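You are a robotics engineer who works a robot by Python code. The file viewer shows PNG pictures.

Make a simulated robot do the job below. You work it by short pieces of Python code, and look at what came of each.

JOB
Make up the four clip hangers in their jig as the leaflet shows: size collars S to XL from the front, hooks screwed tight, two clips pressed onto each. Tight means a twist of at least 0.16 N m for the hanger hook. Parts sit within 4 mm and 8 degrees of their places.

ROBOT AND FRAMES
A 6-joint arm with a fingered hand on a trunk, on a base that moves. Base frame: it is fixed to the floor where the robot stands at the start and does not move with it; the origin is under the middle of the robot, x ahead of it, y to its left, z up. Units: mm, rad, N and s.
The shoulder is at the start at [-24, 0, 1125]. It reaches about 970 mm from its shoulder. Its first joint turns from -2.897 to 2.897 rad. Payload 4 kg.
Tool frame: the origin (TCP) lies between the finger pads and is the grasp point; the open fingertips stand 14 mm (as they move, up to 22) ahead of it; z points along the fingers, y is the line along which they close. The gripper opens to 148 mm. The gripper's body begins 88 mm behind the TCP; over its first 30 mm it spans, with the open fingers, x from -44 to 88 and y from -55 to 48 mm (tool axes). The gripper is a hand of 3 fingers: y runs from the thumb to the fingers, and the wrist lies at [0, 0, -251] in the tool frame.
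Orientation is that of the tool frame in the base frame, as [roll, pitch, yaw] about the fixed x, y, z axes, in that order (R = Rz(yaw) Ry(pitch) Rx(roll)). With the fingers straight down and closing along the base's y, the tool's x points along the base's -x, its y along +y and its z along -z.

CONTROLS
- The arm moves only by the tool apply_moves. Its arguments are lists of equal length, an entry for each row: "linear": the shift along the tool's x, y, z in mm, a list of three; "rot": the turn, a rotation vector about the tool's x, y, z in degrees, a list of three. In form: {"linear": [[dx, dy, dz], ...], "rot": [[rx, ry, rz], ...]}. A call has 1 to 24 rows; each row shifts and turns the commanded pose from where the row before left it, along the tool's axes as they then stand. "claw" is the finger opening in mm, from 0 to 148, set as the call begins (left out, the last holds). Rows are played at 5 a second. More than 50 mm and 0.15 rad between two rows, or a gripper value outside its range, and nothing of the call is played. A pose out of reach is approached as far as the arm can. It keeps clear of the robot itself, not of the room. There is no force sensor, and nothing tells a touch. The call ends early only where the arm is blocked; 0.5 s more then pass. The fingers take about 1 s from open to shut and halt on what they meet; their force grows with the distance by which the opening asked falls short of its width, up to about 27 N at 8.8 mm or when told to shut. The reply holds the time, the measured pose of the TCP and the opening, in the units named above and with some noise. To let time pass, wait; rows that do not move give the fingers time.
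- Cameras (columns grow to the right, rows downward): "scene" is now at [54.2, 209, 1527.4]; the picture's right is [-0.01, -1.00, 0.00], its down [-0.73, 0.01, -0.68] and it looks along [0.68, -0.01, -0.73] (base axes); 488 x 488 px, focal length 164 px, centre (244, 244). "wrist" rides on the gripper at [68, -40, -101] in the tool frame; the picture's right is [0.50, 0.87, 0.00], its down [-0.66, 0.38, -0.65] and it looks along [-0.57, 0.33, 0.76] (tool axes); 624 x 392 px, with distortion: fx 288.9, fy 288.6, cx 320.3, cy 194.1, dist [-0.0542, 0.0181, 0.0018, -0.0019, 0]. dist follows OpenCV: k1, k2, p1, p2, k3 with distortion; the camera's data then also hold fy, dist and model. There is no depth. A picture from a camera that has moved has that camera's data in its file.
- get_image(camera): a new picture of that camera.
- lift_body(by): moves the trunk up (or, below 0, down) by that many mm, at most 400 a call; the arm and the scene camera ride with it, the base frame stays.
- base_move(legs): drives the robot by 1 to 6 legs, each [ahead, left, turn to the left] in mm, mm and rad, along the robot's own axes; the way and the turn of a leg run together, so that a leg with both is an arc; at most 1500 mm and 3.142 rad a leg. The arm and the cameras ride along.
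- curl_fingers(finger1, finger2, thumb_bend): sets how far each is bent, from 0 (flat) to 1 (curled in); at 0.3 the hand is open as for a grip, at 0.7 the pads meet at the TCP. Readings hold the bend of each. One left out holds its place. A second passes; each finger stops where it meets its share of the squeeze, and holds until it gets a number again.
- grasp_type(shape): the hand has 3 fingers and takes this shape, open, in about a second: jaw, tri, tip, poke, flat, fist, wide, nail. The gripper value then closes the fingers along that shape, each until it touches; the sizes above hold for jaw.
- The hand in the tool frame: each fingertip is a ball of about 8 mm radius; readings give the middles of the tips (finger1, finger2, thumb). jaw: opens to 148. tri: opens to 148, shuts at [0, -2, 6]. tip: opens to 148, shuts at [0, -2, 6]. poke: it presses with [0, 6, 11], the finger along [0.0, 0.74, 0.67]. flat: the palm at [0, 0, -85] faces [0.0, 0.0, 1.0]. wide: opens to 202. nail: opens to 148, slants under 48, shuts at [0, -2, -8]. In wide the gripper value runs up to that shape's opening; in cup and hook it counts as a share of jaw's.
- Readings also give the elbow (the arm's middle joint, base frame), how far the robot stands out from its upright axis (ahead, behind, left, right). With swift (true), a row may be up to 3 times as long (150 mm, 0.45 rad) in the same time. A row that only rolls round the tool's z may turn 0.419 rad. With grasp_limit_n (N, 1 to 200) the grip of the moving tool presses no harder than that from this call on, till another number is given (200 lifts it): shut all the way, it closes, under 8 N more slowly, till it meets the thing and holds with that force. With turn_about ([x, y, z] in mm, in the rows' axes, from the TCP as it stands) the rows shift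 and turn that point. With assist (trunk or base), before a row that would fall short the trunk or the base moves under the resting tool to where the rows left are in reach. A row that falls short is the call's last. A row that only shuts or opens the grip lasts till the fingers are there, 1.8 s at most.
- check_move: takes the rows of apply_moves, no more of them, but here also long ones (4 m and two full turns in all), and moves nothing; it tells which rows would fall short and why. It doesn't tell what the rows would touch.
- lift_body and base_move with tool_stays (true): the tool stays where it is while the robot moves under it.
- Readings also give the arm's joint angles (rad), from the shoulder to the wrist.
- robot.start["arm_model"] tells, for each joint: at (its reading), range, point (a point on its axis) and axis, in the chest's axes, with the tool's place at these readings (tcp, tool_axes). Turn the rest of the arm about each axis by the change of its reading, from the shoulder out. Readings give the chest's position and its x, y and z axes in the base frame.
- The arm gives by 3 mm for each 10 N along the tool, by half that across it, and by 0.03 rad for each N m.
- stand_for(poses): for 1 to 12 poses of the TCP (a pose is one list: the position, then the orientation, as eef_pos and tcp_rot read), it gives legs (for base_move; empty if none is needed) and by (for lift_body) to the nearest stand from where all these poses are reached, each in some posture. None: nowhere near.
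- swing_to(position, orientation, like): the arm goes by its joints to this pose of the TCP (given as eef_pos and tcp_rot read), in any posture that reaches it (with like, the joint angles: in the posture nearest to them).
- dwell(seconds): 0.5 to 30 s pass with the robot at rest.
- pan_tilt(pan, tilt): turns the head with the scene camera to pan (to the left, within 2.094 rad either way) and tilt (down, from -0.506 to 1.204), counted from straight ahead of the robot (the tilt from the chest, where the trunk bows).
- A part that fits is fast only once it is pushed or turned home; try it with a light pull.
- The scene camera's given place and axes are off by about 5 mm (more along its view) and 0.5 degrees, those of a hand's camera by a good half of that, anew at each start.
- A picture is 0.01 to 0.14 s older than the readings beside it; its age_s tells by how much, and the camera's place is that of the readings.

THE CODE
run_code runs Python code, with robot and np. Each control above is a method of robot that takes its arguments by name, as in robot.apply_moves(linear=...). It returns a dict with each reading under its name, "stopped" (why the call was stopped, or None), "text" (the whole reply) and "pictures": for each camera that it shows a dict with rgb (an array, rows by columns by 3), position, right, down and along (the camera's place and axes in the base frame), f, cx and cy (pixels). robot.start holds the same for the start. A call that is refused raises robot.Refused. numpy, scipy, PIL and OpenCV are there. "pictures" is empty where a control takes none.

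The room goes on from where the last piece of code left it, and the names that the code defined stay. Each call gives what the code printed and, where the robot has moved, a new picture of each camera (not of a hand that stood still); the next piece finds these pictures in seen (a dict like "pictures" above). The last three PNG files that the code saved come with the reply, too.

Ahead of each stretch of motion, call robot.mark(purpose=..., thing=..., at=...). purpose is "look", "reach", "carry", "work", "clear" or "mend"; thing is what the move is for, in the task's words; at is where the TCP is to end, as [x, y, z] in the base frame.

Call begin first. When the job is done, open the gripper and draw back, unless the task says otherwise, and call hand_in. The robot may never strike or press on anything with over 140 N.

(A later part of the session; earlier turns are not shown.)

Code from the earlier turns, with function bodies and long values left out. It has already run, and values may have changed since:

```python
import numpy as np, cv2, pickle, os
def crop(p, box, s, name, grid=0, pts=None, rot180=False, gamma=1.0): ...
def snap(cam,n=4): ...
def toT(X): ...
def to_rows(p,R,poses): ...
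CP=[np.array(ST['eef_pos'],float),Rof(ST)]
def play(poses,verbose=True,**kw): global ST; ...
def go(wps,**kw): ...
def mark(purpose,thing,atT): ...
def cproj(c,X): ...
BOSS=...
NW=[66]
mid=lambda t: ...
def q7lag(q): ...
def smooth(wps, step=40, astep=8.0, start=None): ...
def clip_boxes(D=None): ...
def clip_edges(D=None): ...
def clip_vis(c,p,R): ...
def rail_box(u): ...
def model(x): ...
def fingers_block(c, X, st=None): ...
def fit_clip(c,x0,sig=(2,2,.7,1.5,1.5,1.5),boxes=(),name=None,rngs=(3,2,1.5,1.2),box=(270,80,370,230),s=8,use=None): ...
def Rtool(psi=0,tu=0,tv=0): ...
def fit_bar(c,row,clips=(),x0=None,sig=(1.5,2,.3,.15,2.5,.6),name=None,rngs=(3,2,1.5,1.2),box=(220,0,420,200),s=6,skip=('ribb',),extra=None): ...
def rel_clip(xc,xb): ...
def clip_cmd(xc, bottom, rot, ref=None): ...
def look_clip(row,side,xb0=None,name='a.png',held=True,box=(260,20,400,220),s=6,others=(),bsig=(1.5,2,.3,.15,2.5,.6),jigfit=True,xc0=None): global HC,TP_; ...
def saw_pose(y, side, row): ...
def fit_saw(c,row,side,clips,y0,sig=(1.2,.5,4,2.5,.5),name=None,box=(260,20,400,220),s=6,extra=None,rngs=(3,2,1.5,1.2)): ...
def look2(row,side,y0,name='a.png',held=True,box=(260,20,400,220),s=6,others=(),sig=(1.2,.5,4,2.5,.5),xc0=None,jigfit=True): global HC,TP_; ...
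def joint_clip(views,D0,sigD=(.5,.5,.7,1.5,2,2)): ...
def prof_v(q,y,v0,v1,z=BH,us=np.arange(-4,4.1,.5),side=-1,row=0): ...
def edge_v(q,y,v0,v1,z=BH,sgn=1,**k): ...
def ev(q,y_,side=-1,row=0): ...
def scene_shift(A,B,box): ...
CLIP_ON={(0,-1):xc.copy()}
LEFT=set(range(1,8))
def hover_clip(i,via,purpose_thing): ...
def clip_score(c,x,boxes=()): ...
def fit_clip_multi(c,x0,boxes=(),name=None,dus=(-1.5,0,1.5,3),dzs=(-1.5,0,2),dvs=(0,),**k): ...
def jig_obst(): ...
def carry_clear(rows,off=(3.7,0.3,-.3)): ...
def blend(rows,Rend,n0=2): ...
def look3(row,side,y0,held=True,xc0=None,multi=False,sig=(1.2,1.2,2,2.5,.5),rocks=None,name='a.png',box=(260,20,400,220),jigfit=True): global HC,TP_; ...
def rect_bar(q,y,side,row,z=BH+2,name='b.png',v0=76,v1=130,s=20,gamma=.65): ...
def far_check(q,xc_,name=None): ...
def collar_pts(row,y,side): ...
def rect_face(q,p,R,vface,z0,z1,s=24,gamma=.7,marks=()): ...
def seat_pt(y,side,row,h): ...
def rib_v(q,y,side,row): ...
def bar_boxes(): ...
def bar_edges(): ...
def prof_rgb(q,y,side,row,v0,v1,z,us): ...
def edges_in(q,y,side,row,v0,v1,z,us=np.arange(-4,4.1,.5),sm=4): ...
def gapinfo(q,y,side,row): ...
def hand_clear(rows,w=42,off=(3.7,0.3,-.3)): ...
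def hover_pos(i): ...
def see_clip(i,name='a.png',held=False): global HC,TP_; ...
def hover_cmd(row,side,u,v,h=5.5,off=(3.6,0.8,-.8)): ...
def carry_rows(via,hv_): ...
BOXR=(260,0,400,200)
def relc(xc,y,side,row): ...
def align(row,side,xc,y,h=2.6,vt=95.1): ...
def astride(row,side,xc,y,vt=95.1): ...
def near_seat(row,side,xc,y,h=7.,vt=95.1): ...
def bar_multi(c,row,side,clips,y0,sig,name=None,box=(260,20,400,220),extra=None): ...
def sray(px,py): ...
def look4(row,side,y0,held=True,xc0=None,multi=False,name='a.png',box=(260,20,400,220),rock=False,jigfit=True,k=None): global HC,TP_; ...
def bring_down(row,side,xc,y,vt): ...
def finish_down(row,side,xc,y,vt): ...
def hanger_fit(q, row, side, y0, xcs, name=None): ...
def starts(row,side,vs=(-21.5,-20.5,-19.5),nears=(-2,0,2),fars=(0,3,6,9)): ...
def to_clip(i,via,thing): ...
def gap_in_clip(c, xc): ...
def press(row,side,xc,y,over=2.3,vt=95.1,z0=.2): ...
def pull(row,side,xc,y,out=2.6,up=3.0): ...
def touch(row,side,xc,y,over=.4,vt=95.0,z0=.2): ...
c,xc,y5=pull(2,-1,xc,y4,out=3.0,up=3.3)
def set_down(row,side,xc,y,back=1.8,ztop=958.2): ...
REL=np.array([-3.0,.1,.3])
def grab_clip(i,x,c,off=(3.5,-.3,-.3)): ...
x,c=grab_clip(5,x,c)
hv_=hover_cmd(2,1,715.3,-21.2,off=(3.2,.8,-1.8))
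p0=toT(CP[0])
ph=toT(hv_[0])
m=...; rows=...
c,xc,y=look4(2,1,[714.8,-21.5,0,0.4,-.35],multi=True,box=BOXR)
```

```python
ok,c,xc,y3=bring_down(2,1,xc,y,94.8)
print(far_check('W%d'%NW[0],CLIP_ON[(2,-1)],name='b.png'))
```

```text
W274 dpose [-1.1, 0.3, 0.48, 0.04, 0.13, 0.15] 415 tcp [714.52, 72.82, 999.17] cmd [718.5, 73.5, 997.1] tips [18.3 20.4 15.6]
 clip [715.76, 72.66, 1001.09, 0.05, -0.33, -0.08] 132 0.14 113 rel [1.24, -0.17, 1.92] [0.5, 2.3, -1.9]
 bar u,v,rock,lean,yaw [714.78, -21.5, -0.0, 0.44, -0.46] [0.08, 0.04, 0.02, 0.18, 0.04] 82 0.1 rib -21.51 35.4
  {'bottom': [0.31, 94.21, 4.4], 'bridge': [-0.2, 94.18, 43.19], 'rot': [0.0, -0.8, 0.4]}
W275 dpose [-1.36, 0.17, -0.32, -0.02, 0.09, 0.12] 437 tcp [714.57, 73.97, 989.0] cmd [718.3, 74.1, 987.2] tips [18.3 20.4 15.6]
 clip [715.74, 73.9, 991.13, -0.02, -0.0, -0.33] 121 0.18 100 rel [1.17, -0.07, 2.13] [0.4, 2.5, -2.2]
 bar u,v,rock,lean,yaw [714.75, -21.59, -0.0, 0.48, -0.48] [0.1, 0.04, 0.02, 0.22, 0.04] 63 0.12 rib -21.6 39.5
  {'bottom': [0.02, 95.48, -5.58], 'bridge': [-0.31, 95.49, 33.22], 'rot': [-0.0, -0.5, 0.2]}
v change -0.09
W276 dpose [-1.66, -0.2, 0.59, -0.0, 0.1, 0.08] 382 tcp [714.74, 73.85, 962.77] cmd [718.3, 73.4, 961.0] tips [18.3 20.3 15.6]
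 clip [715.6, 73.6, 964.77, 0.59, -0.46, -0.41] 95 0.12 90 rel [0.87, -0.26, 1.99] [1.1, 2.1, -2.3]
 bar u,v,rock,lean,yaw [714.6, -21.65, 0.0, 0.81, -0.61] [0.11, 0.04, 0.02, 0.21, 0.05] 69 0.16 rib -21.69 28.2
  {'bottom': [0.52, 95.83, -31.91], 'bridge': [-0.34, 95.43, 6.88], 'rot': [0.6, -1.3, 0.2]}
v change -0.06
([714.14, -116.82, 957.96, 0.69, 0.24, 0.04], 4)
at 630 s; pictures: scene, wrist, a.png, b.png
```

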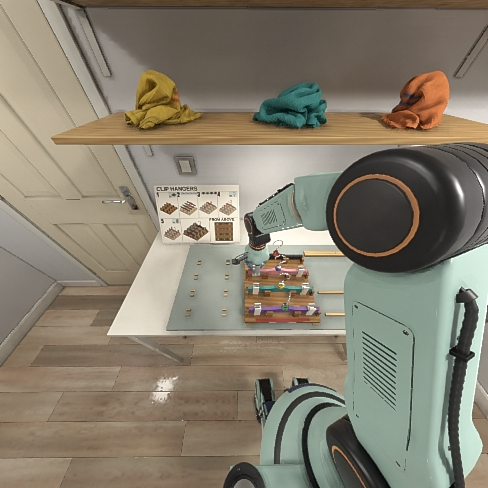

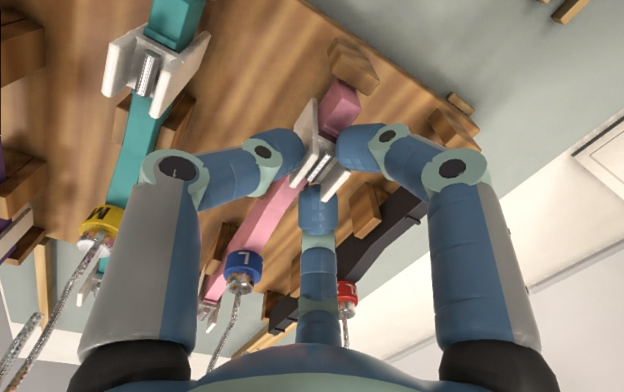

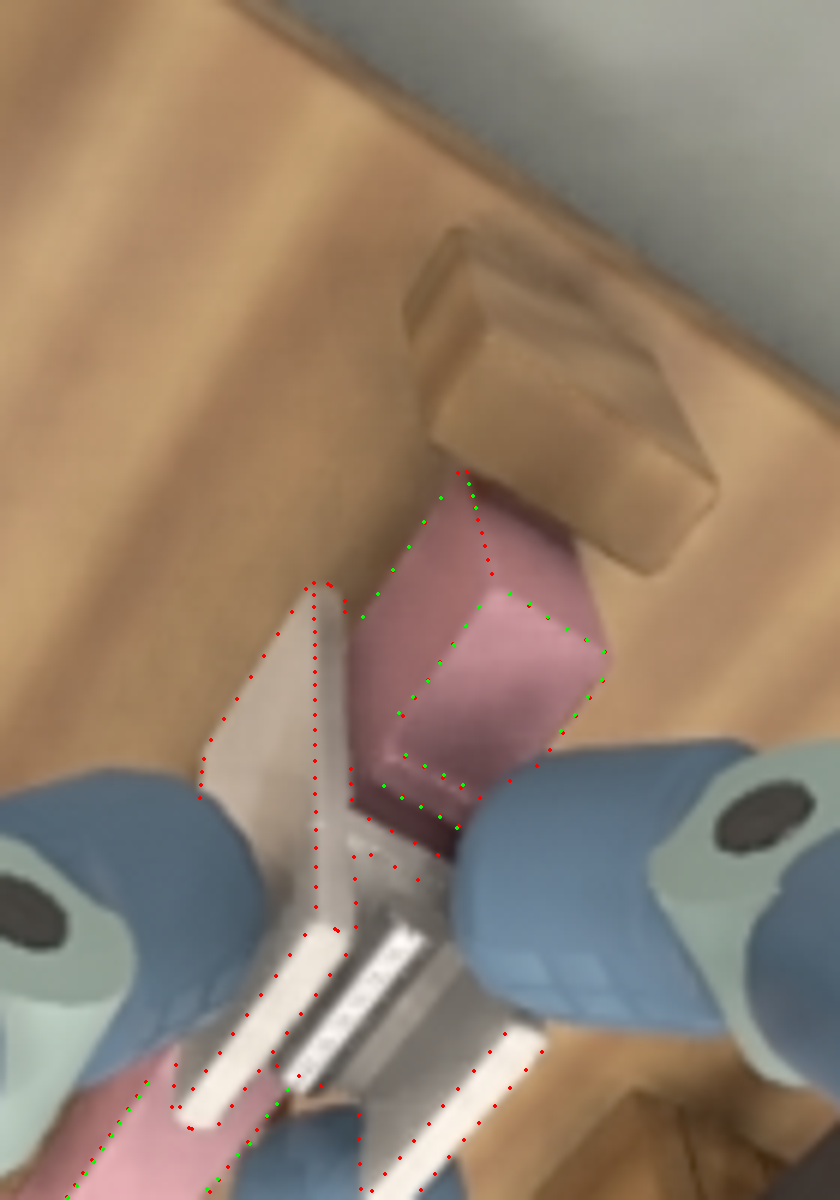

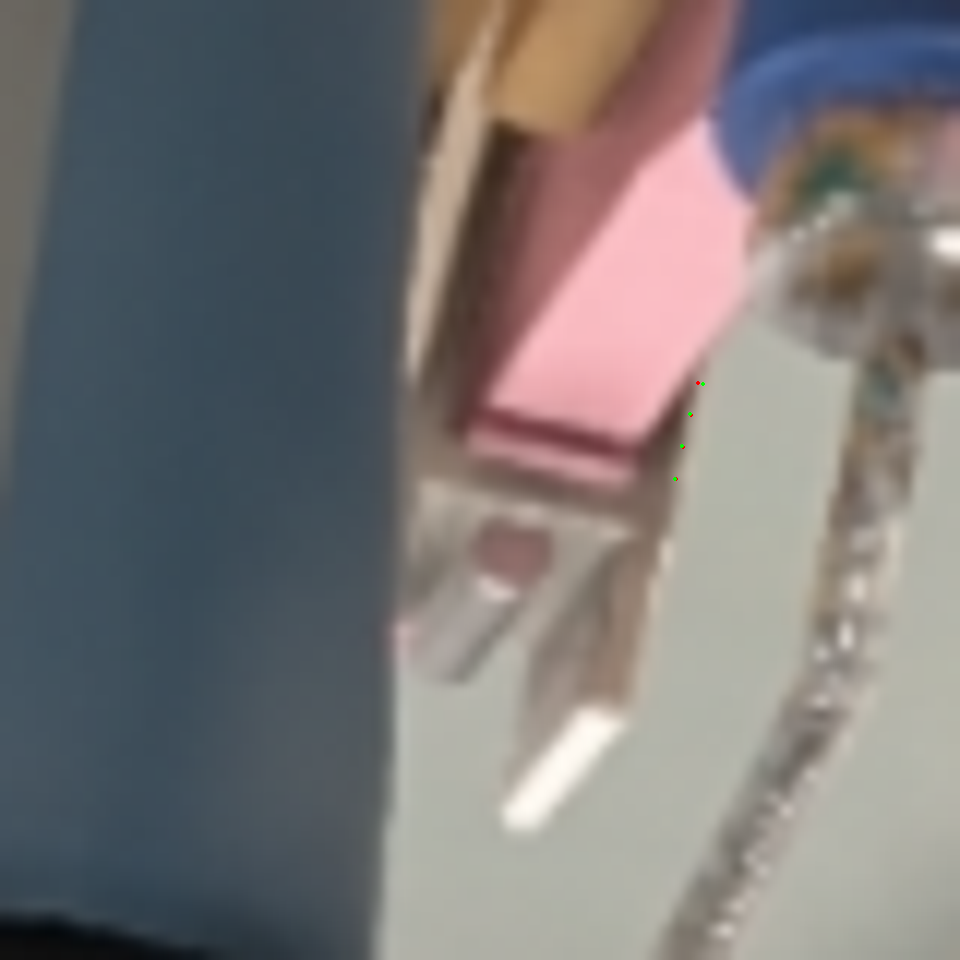

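```python
def collar_px(c,row):
    # centroid of the collar's colour in the picture
    I=np.asarray(c['rgb'],float); uv=cproj(c,np.array([[BOSS[row][0],BOSS[row][1],956.]]))[0]; x0,y0=int(uv[0])-32,int(uv[1])-32; W=I[y0:y0+64,x0:x0+64]
    m=((W[...,2]>W[...,0]*1.6)&(W[...,2]>W[...,1]*1.35)) if row==2 else ((W[...,0]>W[...,1]*2)&(W[...,0]>90))
    yy,xx=np.nonzero(m); return np.round([xx.mean()+x0-uv[0],yy.mean()+y0-uv[1]],1).tolist(),int(m.sum())
print('collar',collar_px(c,2))
c,xc,y4=press(2,1,xc,y3,over=1.6,vt=94.8,z0=.3); print('collar',collar_px(c,2))
if relc(xc,y4,1,2)['bridge'][2]<2:
    mark('work','light pull on the clip of the L hanger',[714.7,75.5,959])
    c,xc,y5=pull(2,1,xc,y4,out=3.0,up=3.3); print('collar',collar_px(c,2))
```

```text
collar ([1.9, -1.8], 646)
W277 dpose [-2.09, 0.19, 0.13, -0.08, 0.04, 0.11] 360 tcp [714.79, 73.48, 956.11] cmd [718.3, 72.8, 952.8] tips [18.3 20.3 15.6]
 clip [715.88, 73.11, 958.31, 0.81, 0.48, -0.3] 91 0.15 89 rel [1.09, -0.37, 2.21] [1.3, 3.2, -2.2]
 bar u,v,rock,lean,yaw [714.48, -21.63, 0.23, 0.85, -0.56] [0.23, 0.3, 0.38, 0.2, 0.16] 63 0.2 rib -23.45 43.8
  {'bottom': [0.19, 95.59, -38.24], 'bridge': [-0.05, 94.88, 0.55], 'rot': [1.0, -0.4, 0.3]}
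gap [(9.9, -29), (11.5, -43), (12.4, 56), (15.1, -23), (21.9, 14), (30.8, -32)]
collar ([1.7, -1.9], 692)
W278 dpose [-1.43, -0.25, 0.33, -0.03, 0.18, 0.14] 372 tcp [714.22, 75.12, 958.21] cmd [718.3, 75.8, 957.0] tips [17.3 19.  15.6]
 clip [715.74, 74.24, 959.81, 1.23, 0.58, -0.17] 100 0.12 93 rel [1.52, -0.87, 1.6] [1.7, 3.1, -2.1]
 bar u,v,rock,lean,yaw [714.84, -20.3, -0.28, 0.86, -0.33] [0.12, 0.32, 0.19, 0.22, 0.08] 63 0.22 rib -19.79 46.1
  {'bottom': [-0.03, 95.69, -37.65], 'bridge': [-0.22, 95.05, 1.14], 'rot': [0.9, -0.3, 0.2]}
gap [(10.1, -30), (11.6, -51), (12.5, 62), (15.3, -21), (22.5, 13), (30.9, -29)]
collar ([2.6, -1.6], 689)
at 631 s; pictures: scene, wrist, a.png, c.png
```

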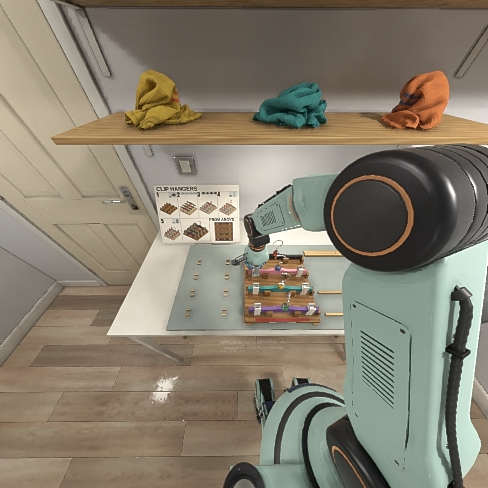

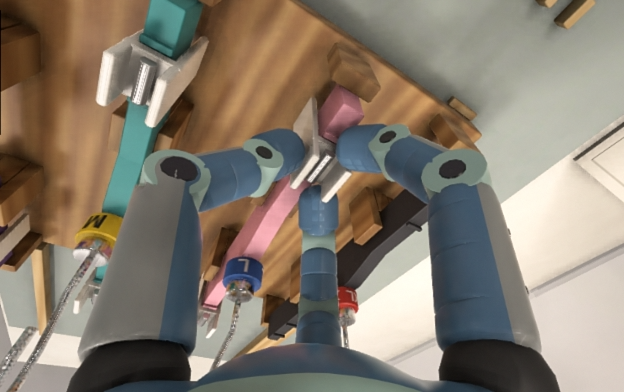

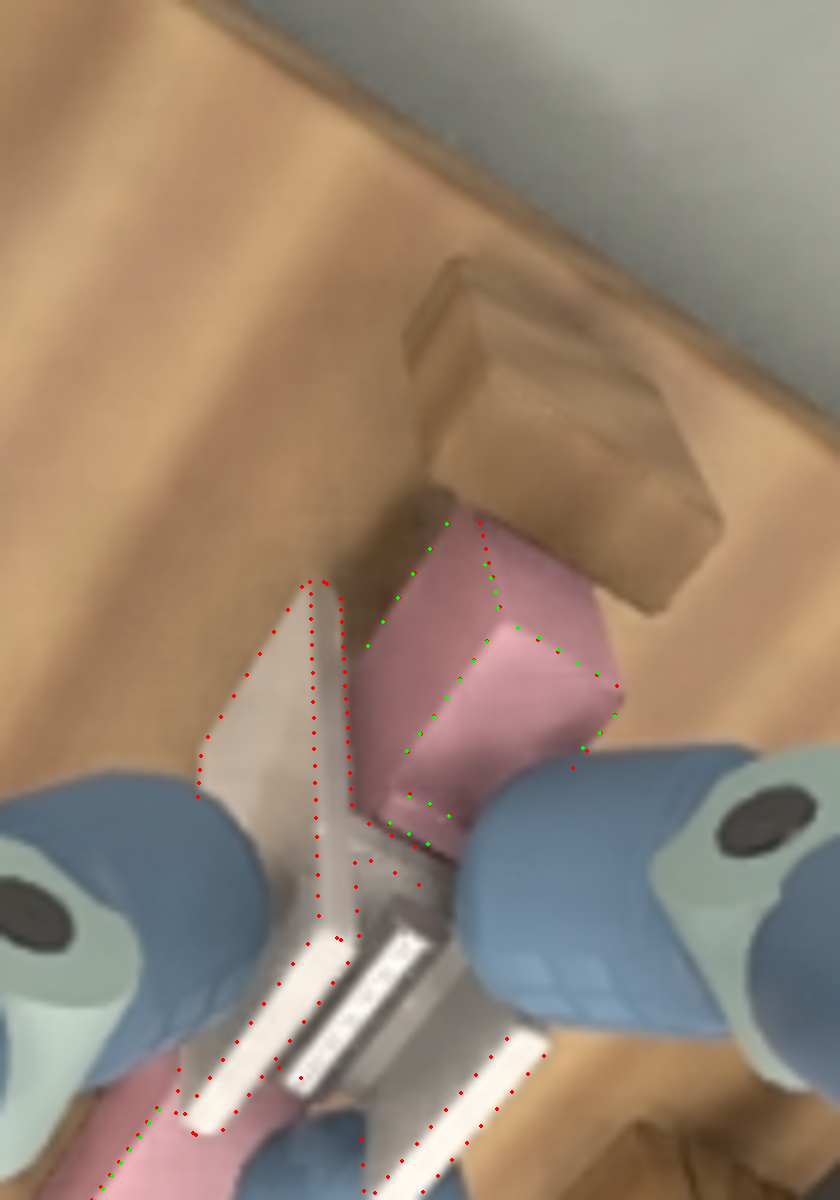

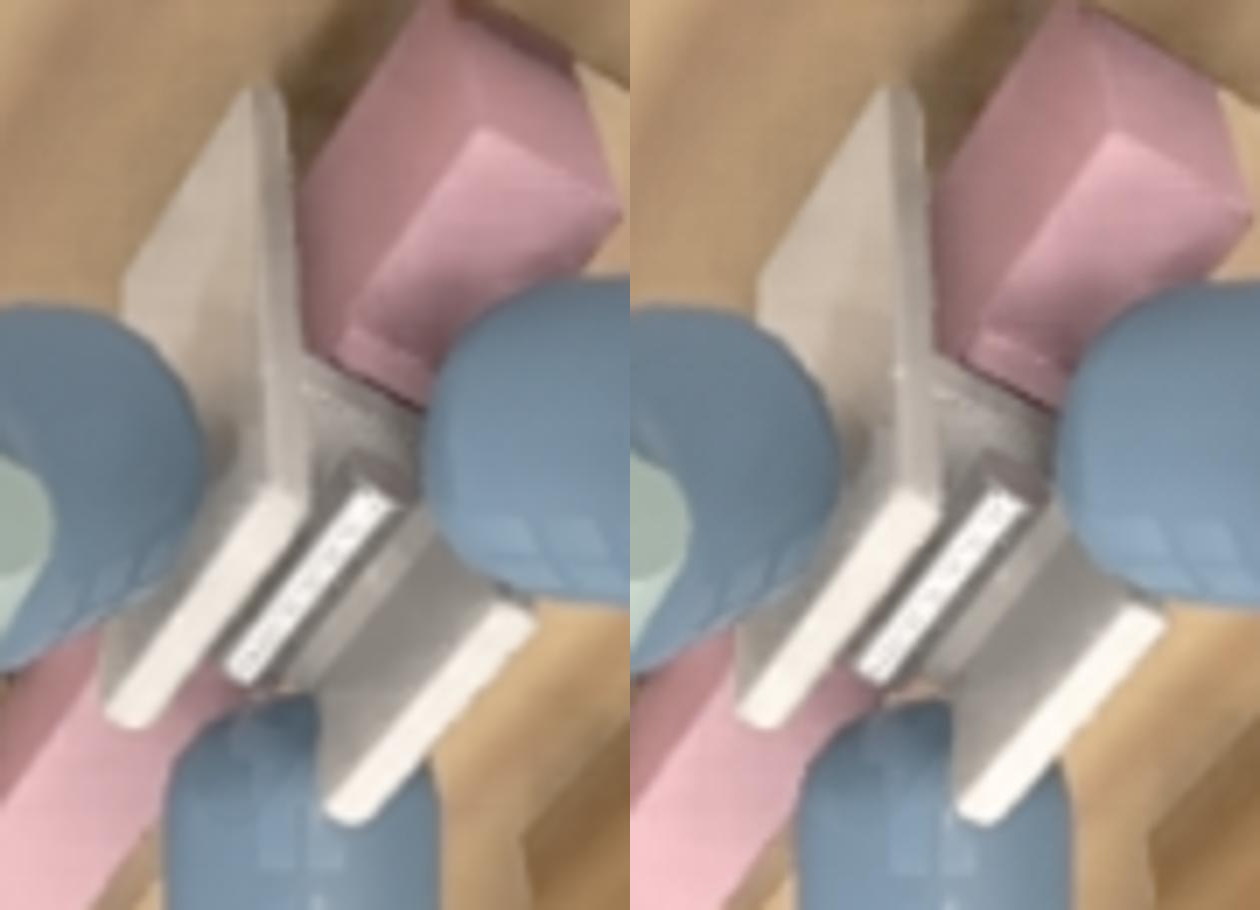

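```python
mark('clear','second clip of the L hanger',[714.5,74,982])
c,xc,y6=set_down(2,1,xc,y5,back=1.6,ztop=958.6); print('collar',collar_px(c,2))
```

```text
W279 dpose [-1.37, 1.02, -0.43, -0.02, 0.15, 0.1] 401 tcp [714.33, 73.92, 957.2] cmd [718.3, 74.2, 955.2] tips [28.9 30.4 27.8]
 clip [715.83, 74.44, 959.03, -0.57, 0.53, -1.33] 113 0.13 110 rel [1.5, 0.51, 1.83] [1.7, 3.1, -2.1]
 bar u,v,rock,lean,yaw [715.1, -21.45, -0.0, 0.79, -0.31] [0.09, 0.04, 0.02, 0.18, 0.03] 85 0.2 rib -21.46 68.8
  {'bottom': [-0.13, 95.33, -37.66], 'bridge': [-0.3, 95.72, 1.13], 'rot': [-0.6, -0.3, -1.0]}
gap [(9.1, -47), (10.8, -51), (11.6, 92), (14.2, -55), (15.2, 40), (29.7, -37)]
collar ([2.3, -1.6], 679)
at 633 s; pictures: scene, wrist, a.png, b.png
```

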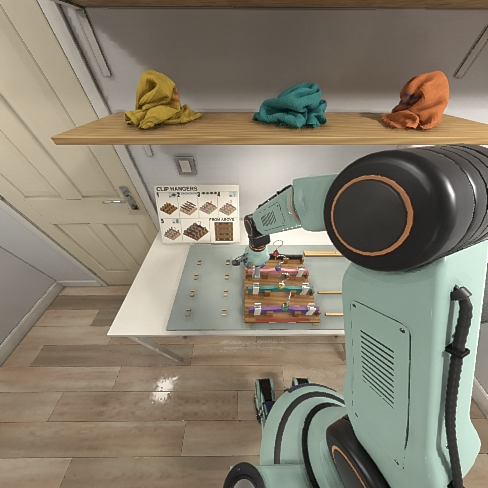

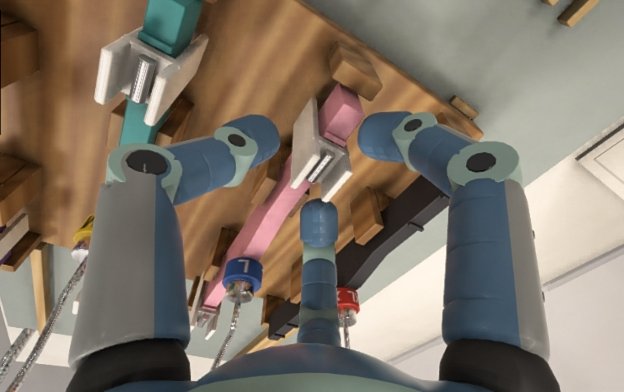

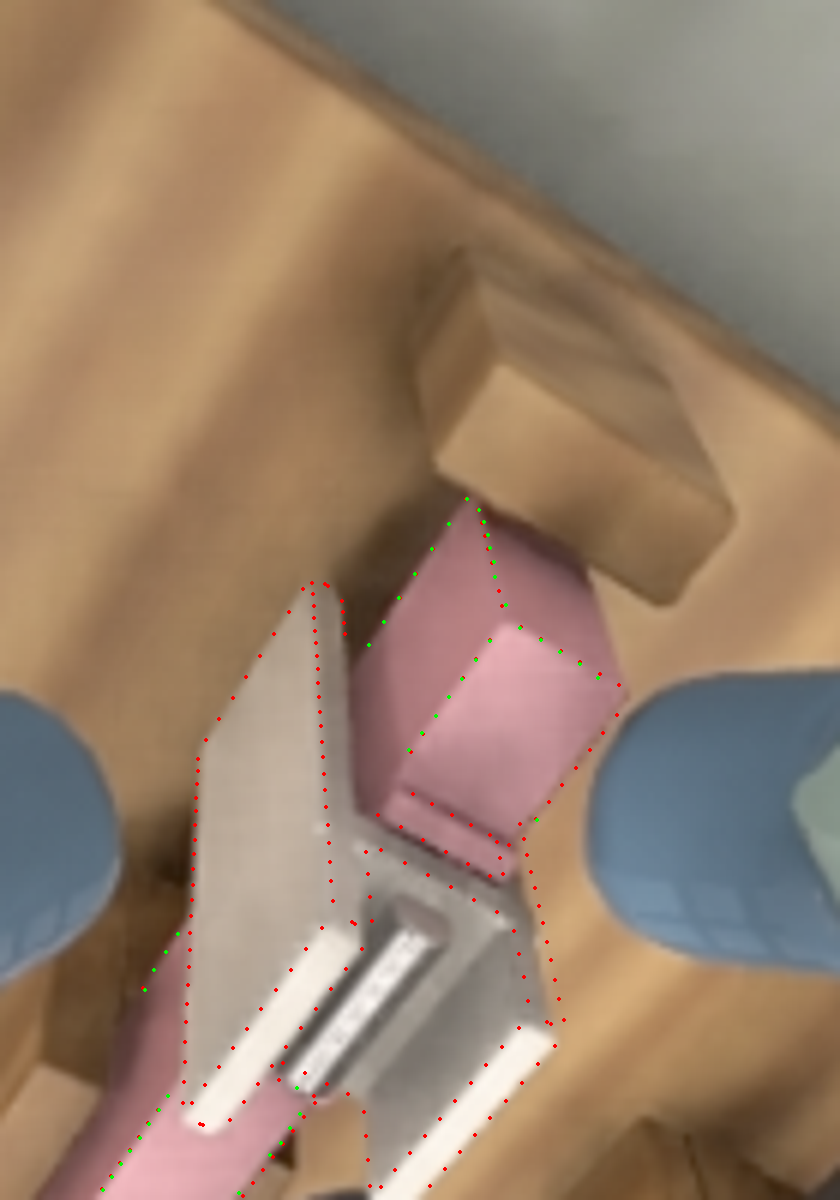

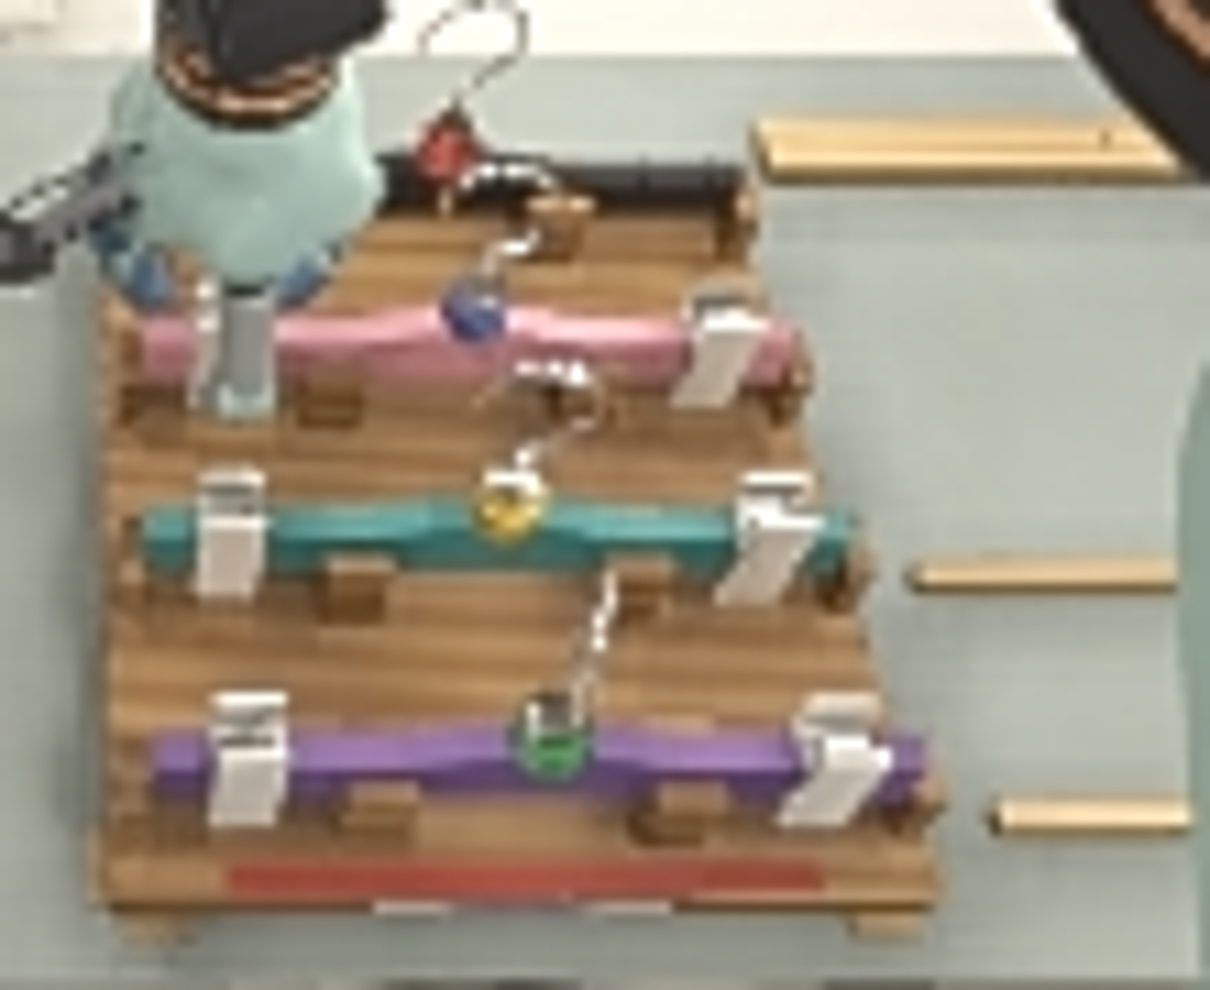

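```python
x,c=to_clip(6,[[716,68,1035],[708,28,1074],[695,-50,1077],[672,-170,1040],[653,-310,985]],'first clip for the XL hanger')
assert np.abs(x[:2]-c['tp'][:2]).max()<7
x,c=grab_clip(6,x,c)
hv_=hover_cmd(3,-1,794.2,-21.6,off=(4.0,.6,-.8)); p0=toT(CP[0]); ph=toT(hv_[0])
rows,m=carry_rows([p0+[6,10,52],[715,-240,1008],[780,-165,1014],ph+[-2,-15,13]],hv_)
L,A=to_rows(CP[0],CP[1],rows); print(robot.check_move(linear=L,rot=A)['text'])
```

```text
[[23, 23, 25, 19, 19, 21, 29, 47, 74, 99, 99, 99, 99, 99], [5, 20, 58, 81, 89, 89, 88, 77, 72, 75, 72, 44, 20, 12]]
W280 clip [643.85, -341.66, 928.44, 0.28, 0.28, -0.32] 164 0.17 tcp [644.68, -342.55, 949.24] cmd [650.0, -340.7, 949.0] rel [-0.83, 0.89, -20.8] tips [28.9 30.4 28.4]
W281 clip [644.23, -340.22, 927.93, 0.34, 0.32, -0.27] 153 0.15 tcp [646.14, -341.44, 926.74] cmd [650.4, -342.1, 927.6] rel [-1.9, 1.22, 1.2] tips [26.1 25.6 25.3]
W282 clip [643.82, -342.28, 927.77, 2.22, -0.04, -0.7] 133 0.15 tcp [646.21, -341.6, 927.12] cmd [650.4, -342.1, 927.6] rel [-2.39, -0.67, 0.66] tips [18.3 19.3 18.9]
clearances (clip-hooks, clip-boxes, hand-hooks, hand-boxes)
[[99, 99, 99, 99, 99, 99, 99, 97, 62, 62], [36, 38, 53, 84, 83, 56, 35, 18, 13, 4], [99, 99, 99, 99, 99, 99, 88, 61, 31, 28], [13, 24, 56, 92, 88, 74, 61, 57, 53, 44]]
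every row is in reach
fingertips at the last pose, as now bent (base frame): [[800.0, 140.0, 997.0], [810.0, 108.0, 998.0], [778.0, 116.0, 996.0]]
at 638 s; pictures: scene, wrist, a.png
```

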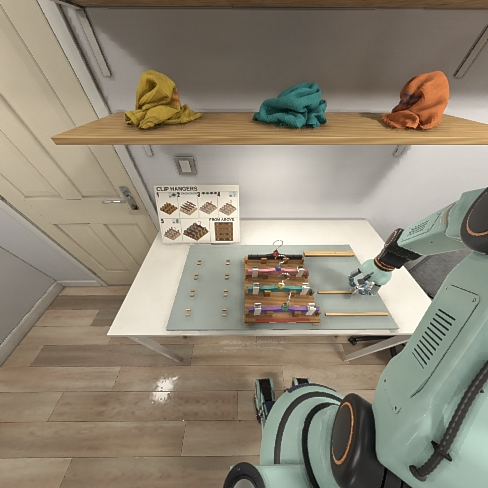

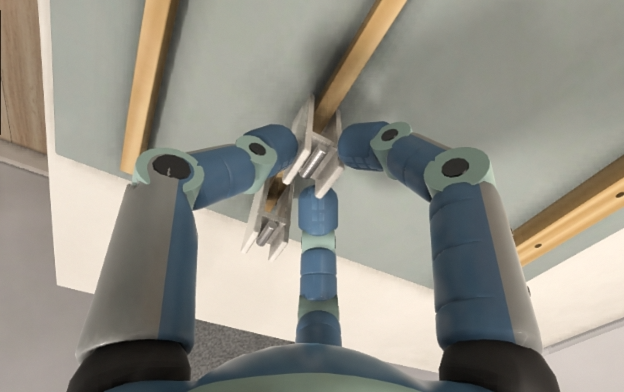

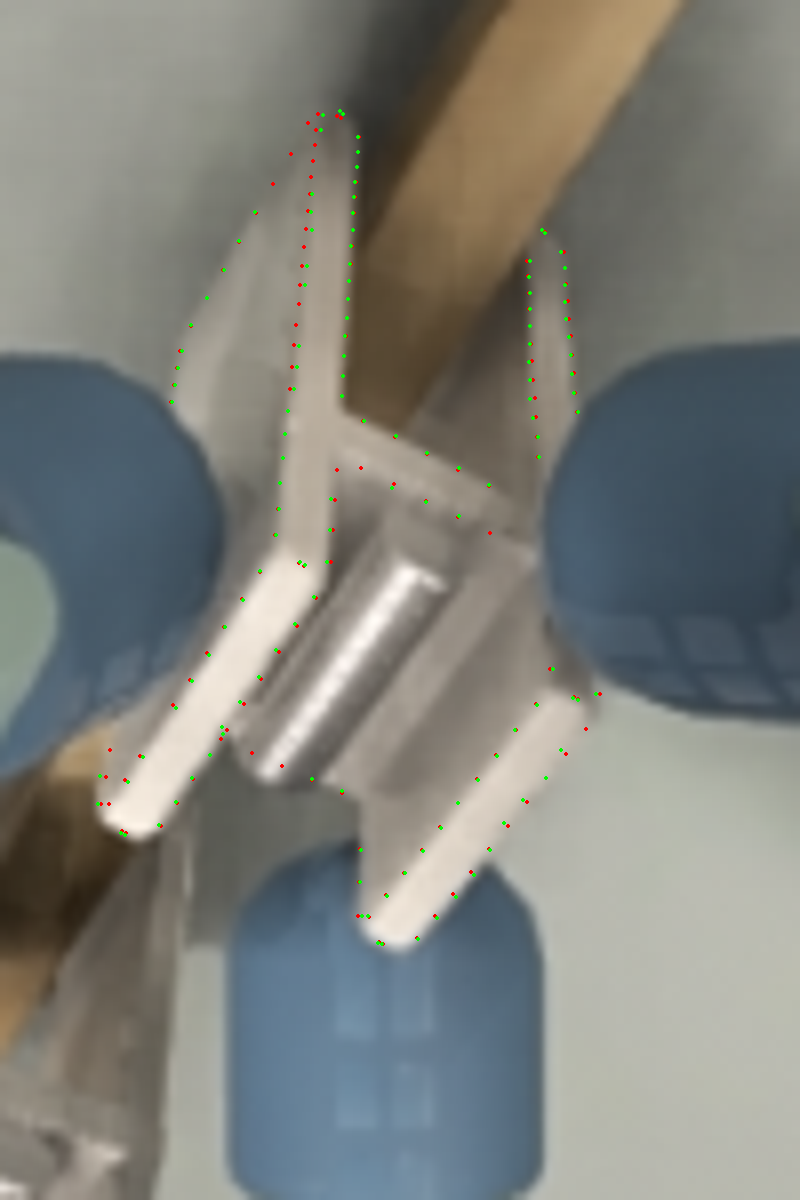

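```python
mark('carry','clip to the right seat of the XL hanger',[794.5,-116.8,956.5])
play(rows,verbose=False)
c,xc,y=look4(3,-1,[794.7,-21.5,0,0.3,-.35],multi=True,box=BOXR)
```

```text
W283 dpose [-0.56, 0.05, -0.2, -0.07, 0.03, 0.02] 104 tcp [796.78, -114.56, 1003.22] cmd [800.6, -115.3, 1000.7] tips [18.9 19.3 17.1]
 clip [796.38, -115.18, 1004.37, -1.37, 2.55, -0.56] 135 0.14 122 rel [-0.39, -0.62, 1.15] [0.5, 2.7, -0.8]
 bar u,v,rock,lean,yaw [794.8, -20.87, 0.0, 0.16, -0.7] [0.21, 0.05, 0.02, 0.2, 0.14] 67 0.32 rib -20.9 10.9
  {'bottom': [0.16, -95.63, 7.74], 'bridge': [1.77, -94.7, 46.5], 'rot': [-1.4, 2.4, 0.1]}
at 641 s; pictures: scene, wrist, a.png
```

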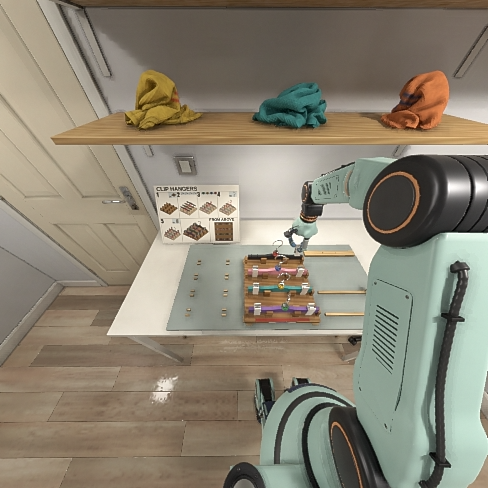

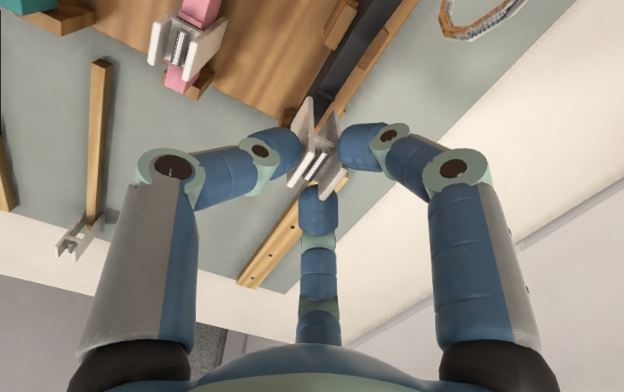

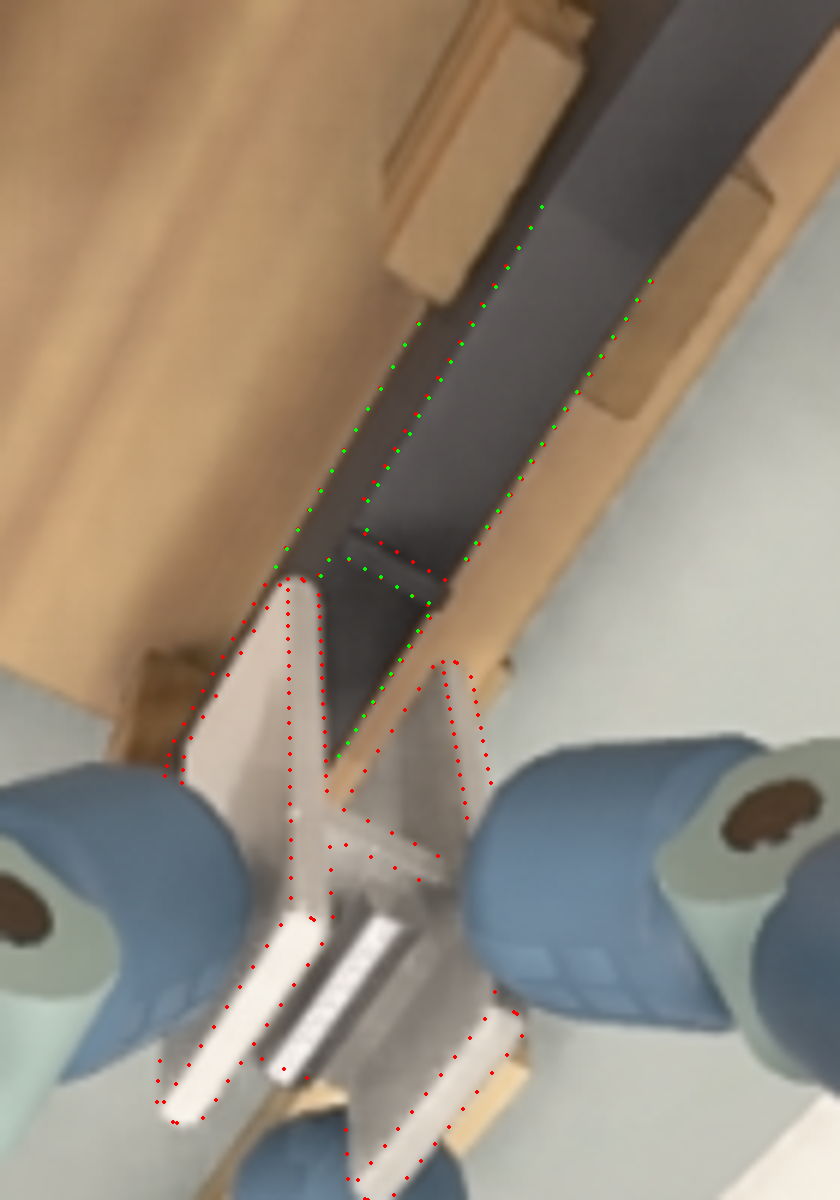

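```python
ok,c,xc,y3=bring_down(3,-1,xc,y,95.6)
```

```text
W284 dpose [-1.81, 1.25, 0.05, -0.02, 0.06, 0.07] 119 tcp [794.0, -116.98, 997.19] cmd [797.7, -116.9, 995.9] tips [18.9 19.3 17.1]
 clip [793.53, -117.5, 998.48, 0.22, 0.05, -0.51] 132 0.14 118 rel [-0.47, -0.52, 1.29] [0.5, 2.6, -0.7]
 bar u,v,rock,lean,yaw [794.62, -21.18, 0.0, -0.19, -0.65] [0.19, 0.04, 0.02, 0.19, 0.13] 57 0.11 rib -21.17 15.7
  {'bottom': [0.03, -96.1, 1.78], 'bridge': [0.2, -96.25, 40.58], 'rot': [0.2, 0.2, 0.1]}
W285 dpose [-1.21, 1.08, 0.06, -0.12, 0.12, -0.02] 116 tcp [794.06, -116.5, 988.71] cmd [797.8, -116.4, 988.6] tips [18.9 19.8 17.1]
 clip [793.79, -116.94, 990.01, -0.17, 0.23, -0.09] 124 0.16 110 rel [-0.27, -0.43, 1.3] [0.3, 2.7, -0.3]
 bar u,v,rock,lean,yaw [794.71, -21.21, 0.0, -0.65, -0.36] [0.21, 0.04, 0.02, 0.19, 0.15] 55 0.05 rib -21.18 18.3
  {'bottom': [-0.32, -95.89, -6.68], 'bridge': [0.28, -95.77, 32.12], 'rot': [-0.2, 0.9, 0.3]}
v change -0.03
W286 dpose [-1.55, 1.33, -0.45, -0.08, 0.21, 0.02] 111 tcp [793.14, -116.61, 964.61] cmd [797.5, -116.2, 963.5] tips [18.9 19.8 17.1]
 clip [792.81, -117.03, 965.94, 0.31, -0.23, 0.2] 109 0.17 94 rel [-0.33, -0.42, 1.33] [0.7, 2.2, -0.1]
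 bar u,v,rock,lean,yaw [794.35, -21.27, 0.01, -0.2, -0.67] [0.2, 0.04, 0.02, 0.21, 0.14] 43 0.12 rib -21.21 12.8
  {'bottom': [-0.21, -95.47, -30.75], 'bridge': [-0.23, -95.68, 8.05], 'rot': [0.3, -0.0, 0.9]}
v change -0.05
at 643 s; pictures: scene, wrist, a.png
```

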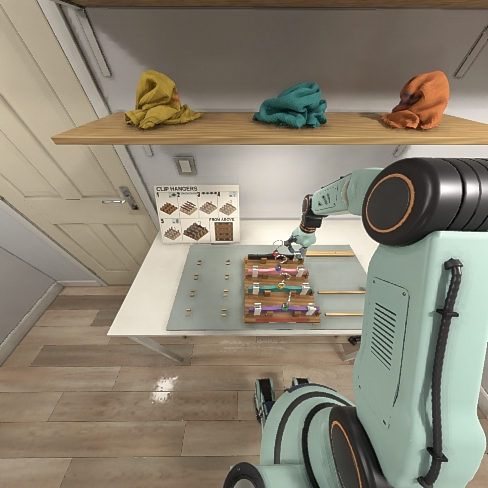

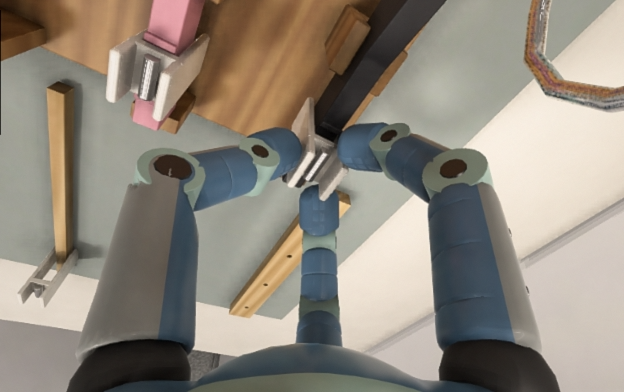

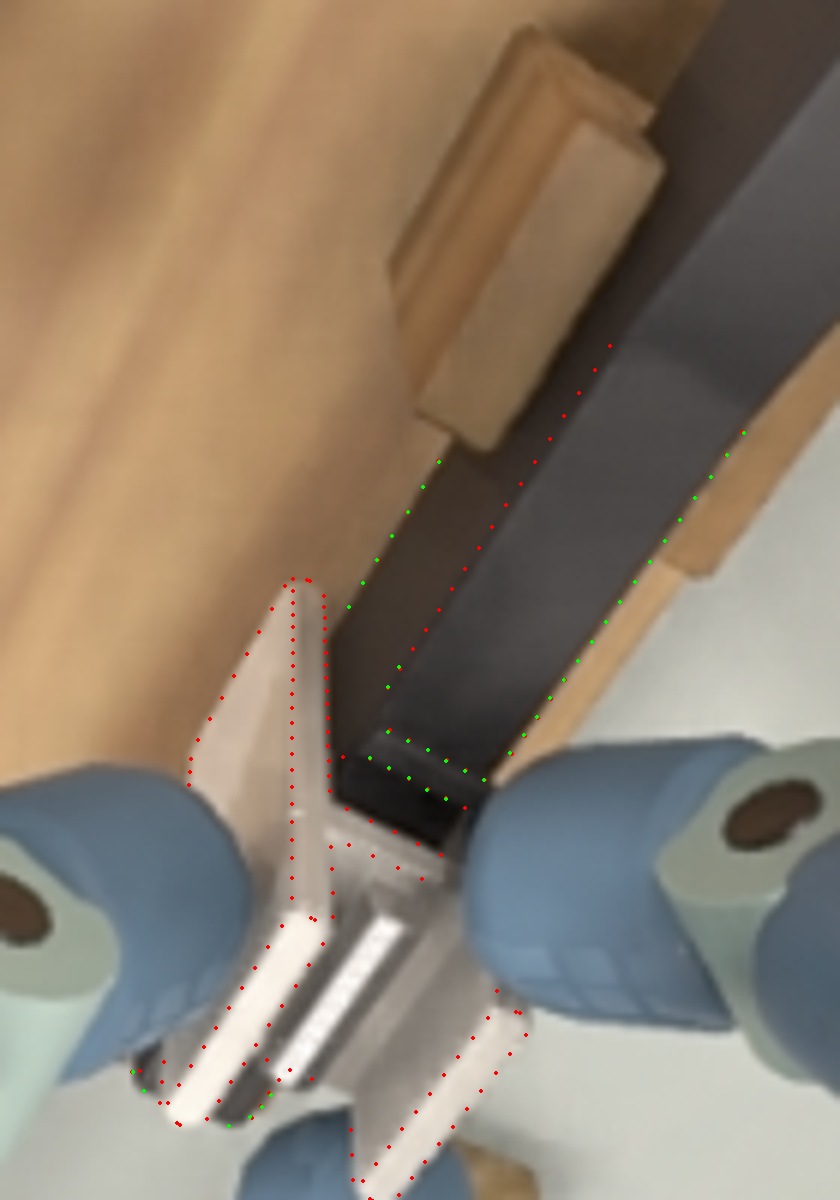

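```python
import inspect
c,xc,y4=press(3,-1,xc,y3,over=1.5,vt=95.6,z0=.2); print(xc,y4)
```

```text
W287 dpose [-1.49, 0.44, 0.13, -0.16, 0.18, -0.04] 108 tcp [793.15, -116.9, 956.09] cmd [797.5, -116.1, 954.1] tips [18.9 19.8 17.1]
 clip [792.81, -117.42, 957.79, 0.72, -0.24, 0.09] 104 0.16 95 rel [-0.35, -0.52, 1.71] [1.2, 2.2, -0.2]
 bar u,v,rock,lean,yaw [794.47, -21.05, 1.93, 0.72, -0.79] [0.18, 0.08, 0.19, 0.2, 0.11] 39 0.05 rib -20.57 19.8
  {'bottom': [0.05, -96.1, -37.79], 'bridge': [-0.61, -95.29, 1.0], 'rot': [-1.2, -1.0, 0.9]}
gap [(9.9, -61), (11.7, -84), (12.7, 26), (15.4, -21)]
[ 792.8 -117.4  957.8    0.7   -0.2    0.1] [794.5 -21.    1.9   0.7  -0.8]
at 644 s; pictures: scene, wrist, a.png
```

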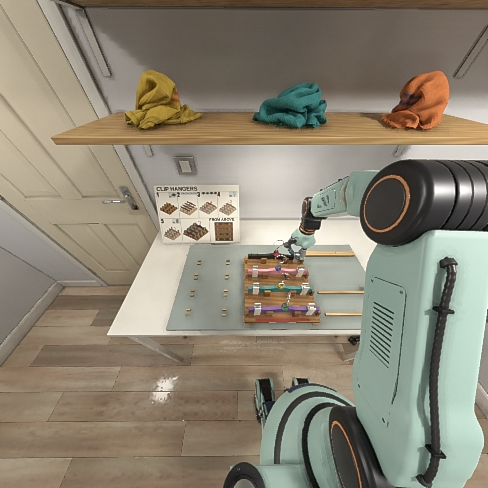

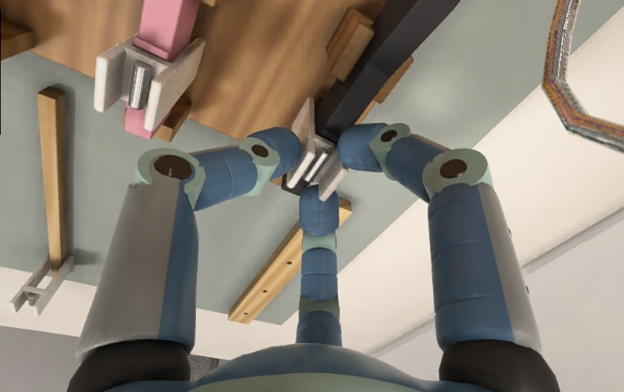

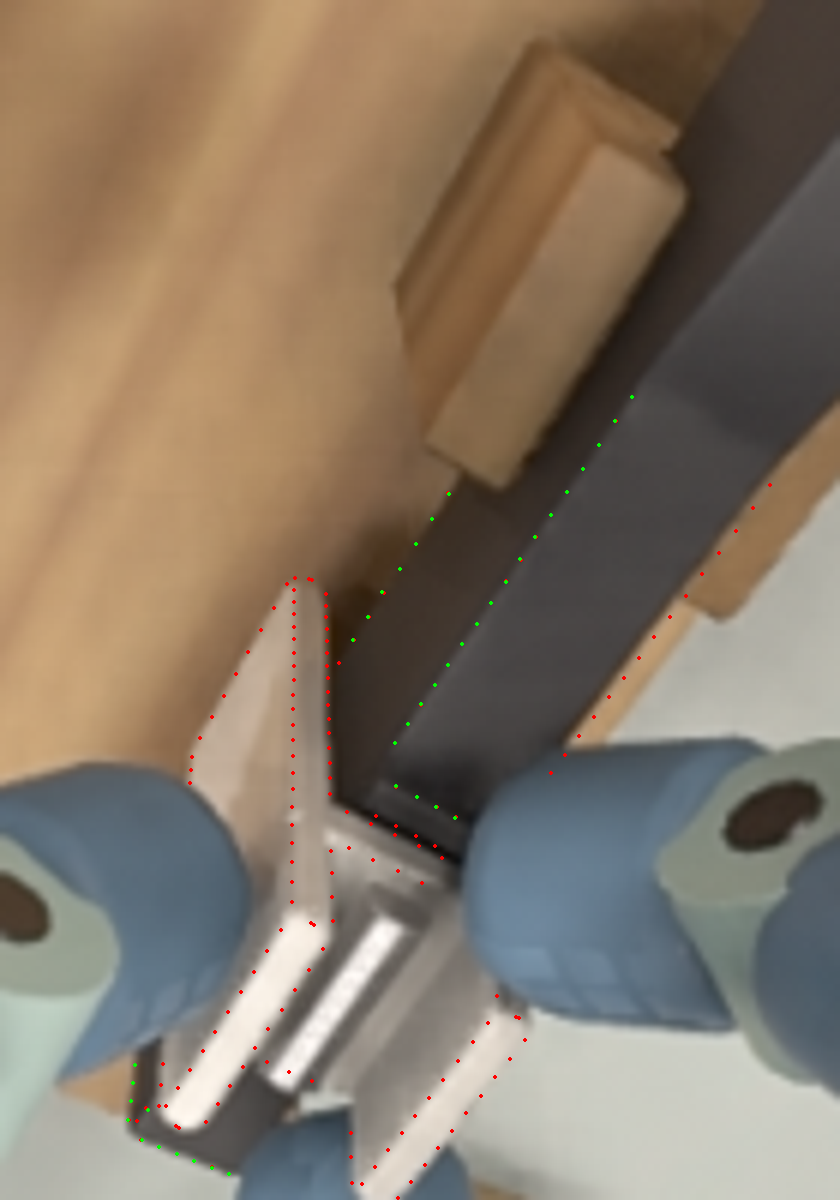

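```python
mark('work','light pull on the first clip of the XL hanger',[xc[0],xc[1]-2,961])
c,xc,y5=pull(3,-1,xc,y4,out=2.2,up=3.3); print(xc,y5)
```

```text
W288 dpose [-1.02, -0.05, 0.5, -0.17, 0.01, 0.03] 94 tcp [792.82, -117.99, 959.49] cmd [797.5, -118.3, 958.6] tips [18.6 19.8 17.1]
 clip [792.63, -118.15, 960.99, 0.82, -0.37, -0.61] 106 0.11 96 rel [-0.19, -0.15, 1.5] [1.2, 2.2, -0.9]
 bar u,v,rock,lean,yaw [794.96, -21.63, 0.07, -0.12, -0.87] [0.18, 0.1, 0.27, 0.19, 0.12] 40 0.11 rib -21.42 13.5
  {'bottom': [-0.53, -95.75, -35.66], 'bridge': [-0.7, -96.26, 3.13], 'rot': [0.8, -0.3, 0.3]}
gap [(9.9, -46), (11.7, -103), (14.8, 22), (17.5, -21)]
[ 792.6 -118.1  961.     0.8   -0.4   -0.6] [795.  -21.6   0.1  -0.1  -0.9]
at 644 s; pictures: scene, wrist, a.png, c.png
```

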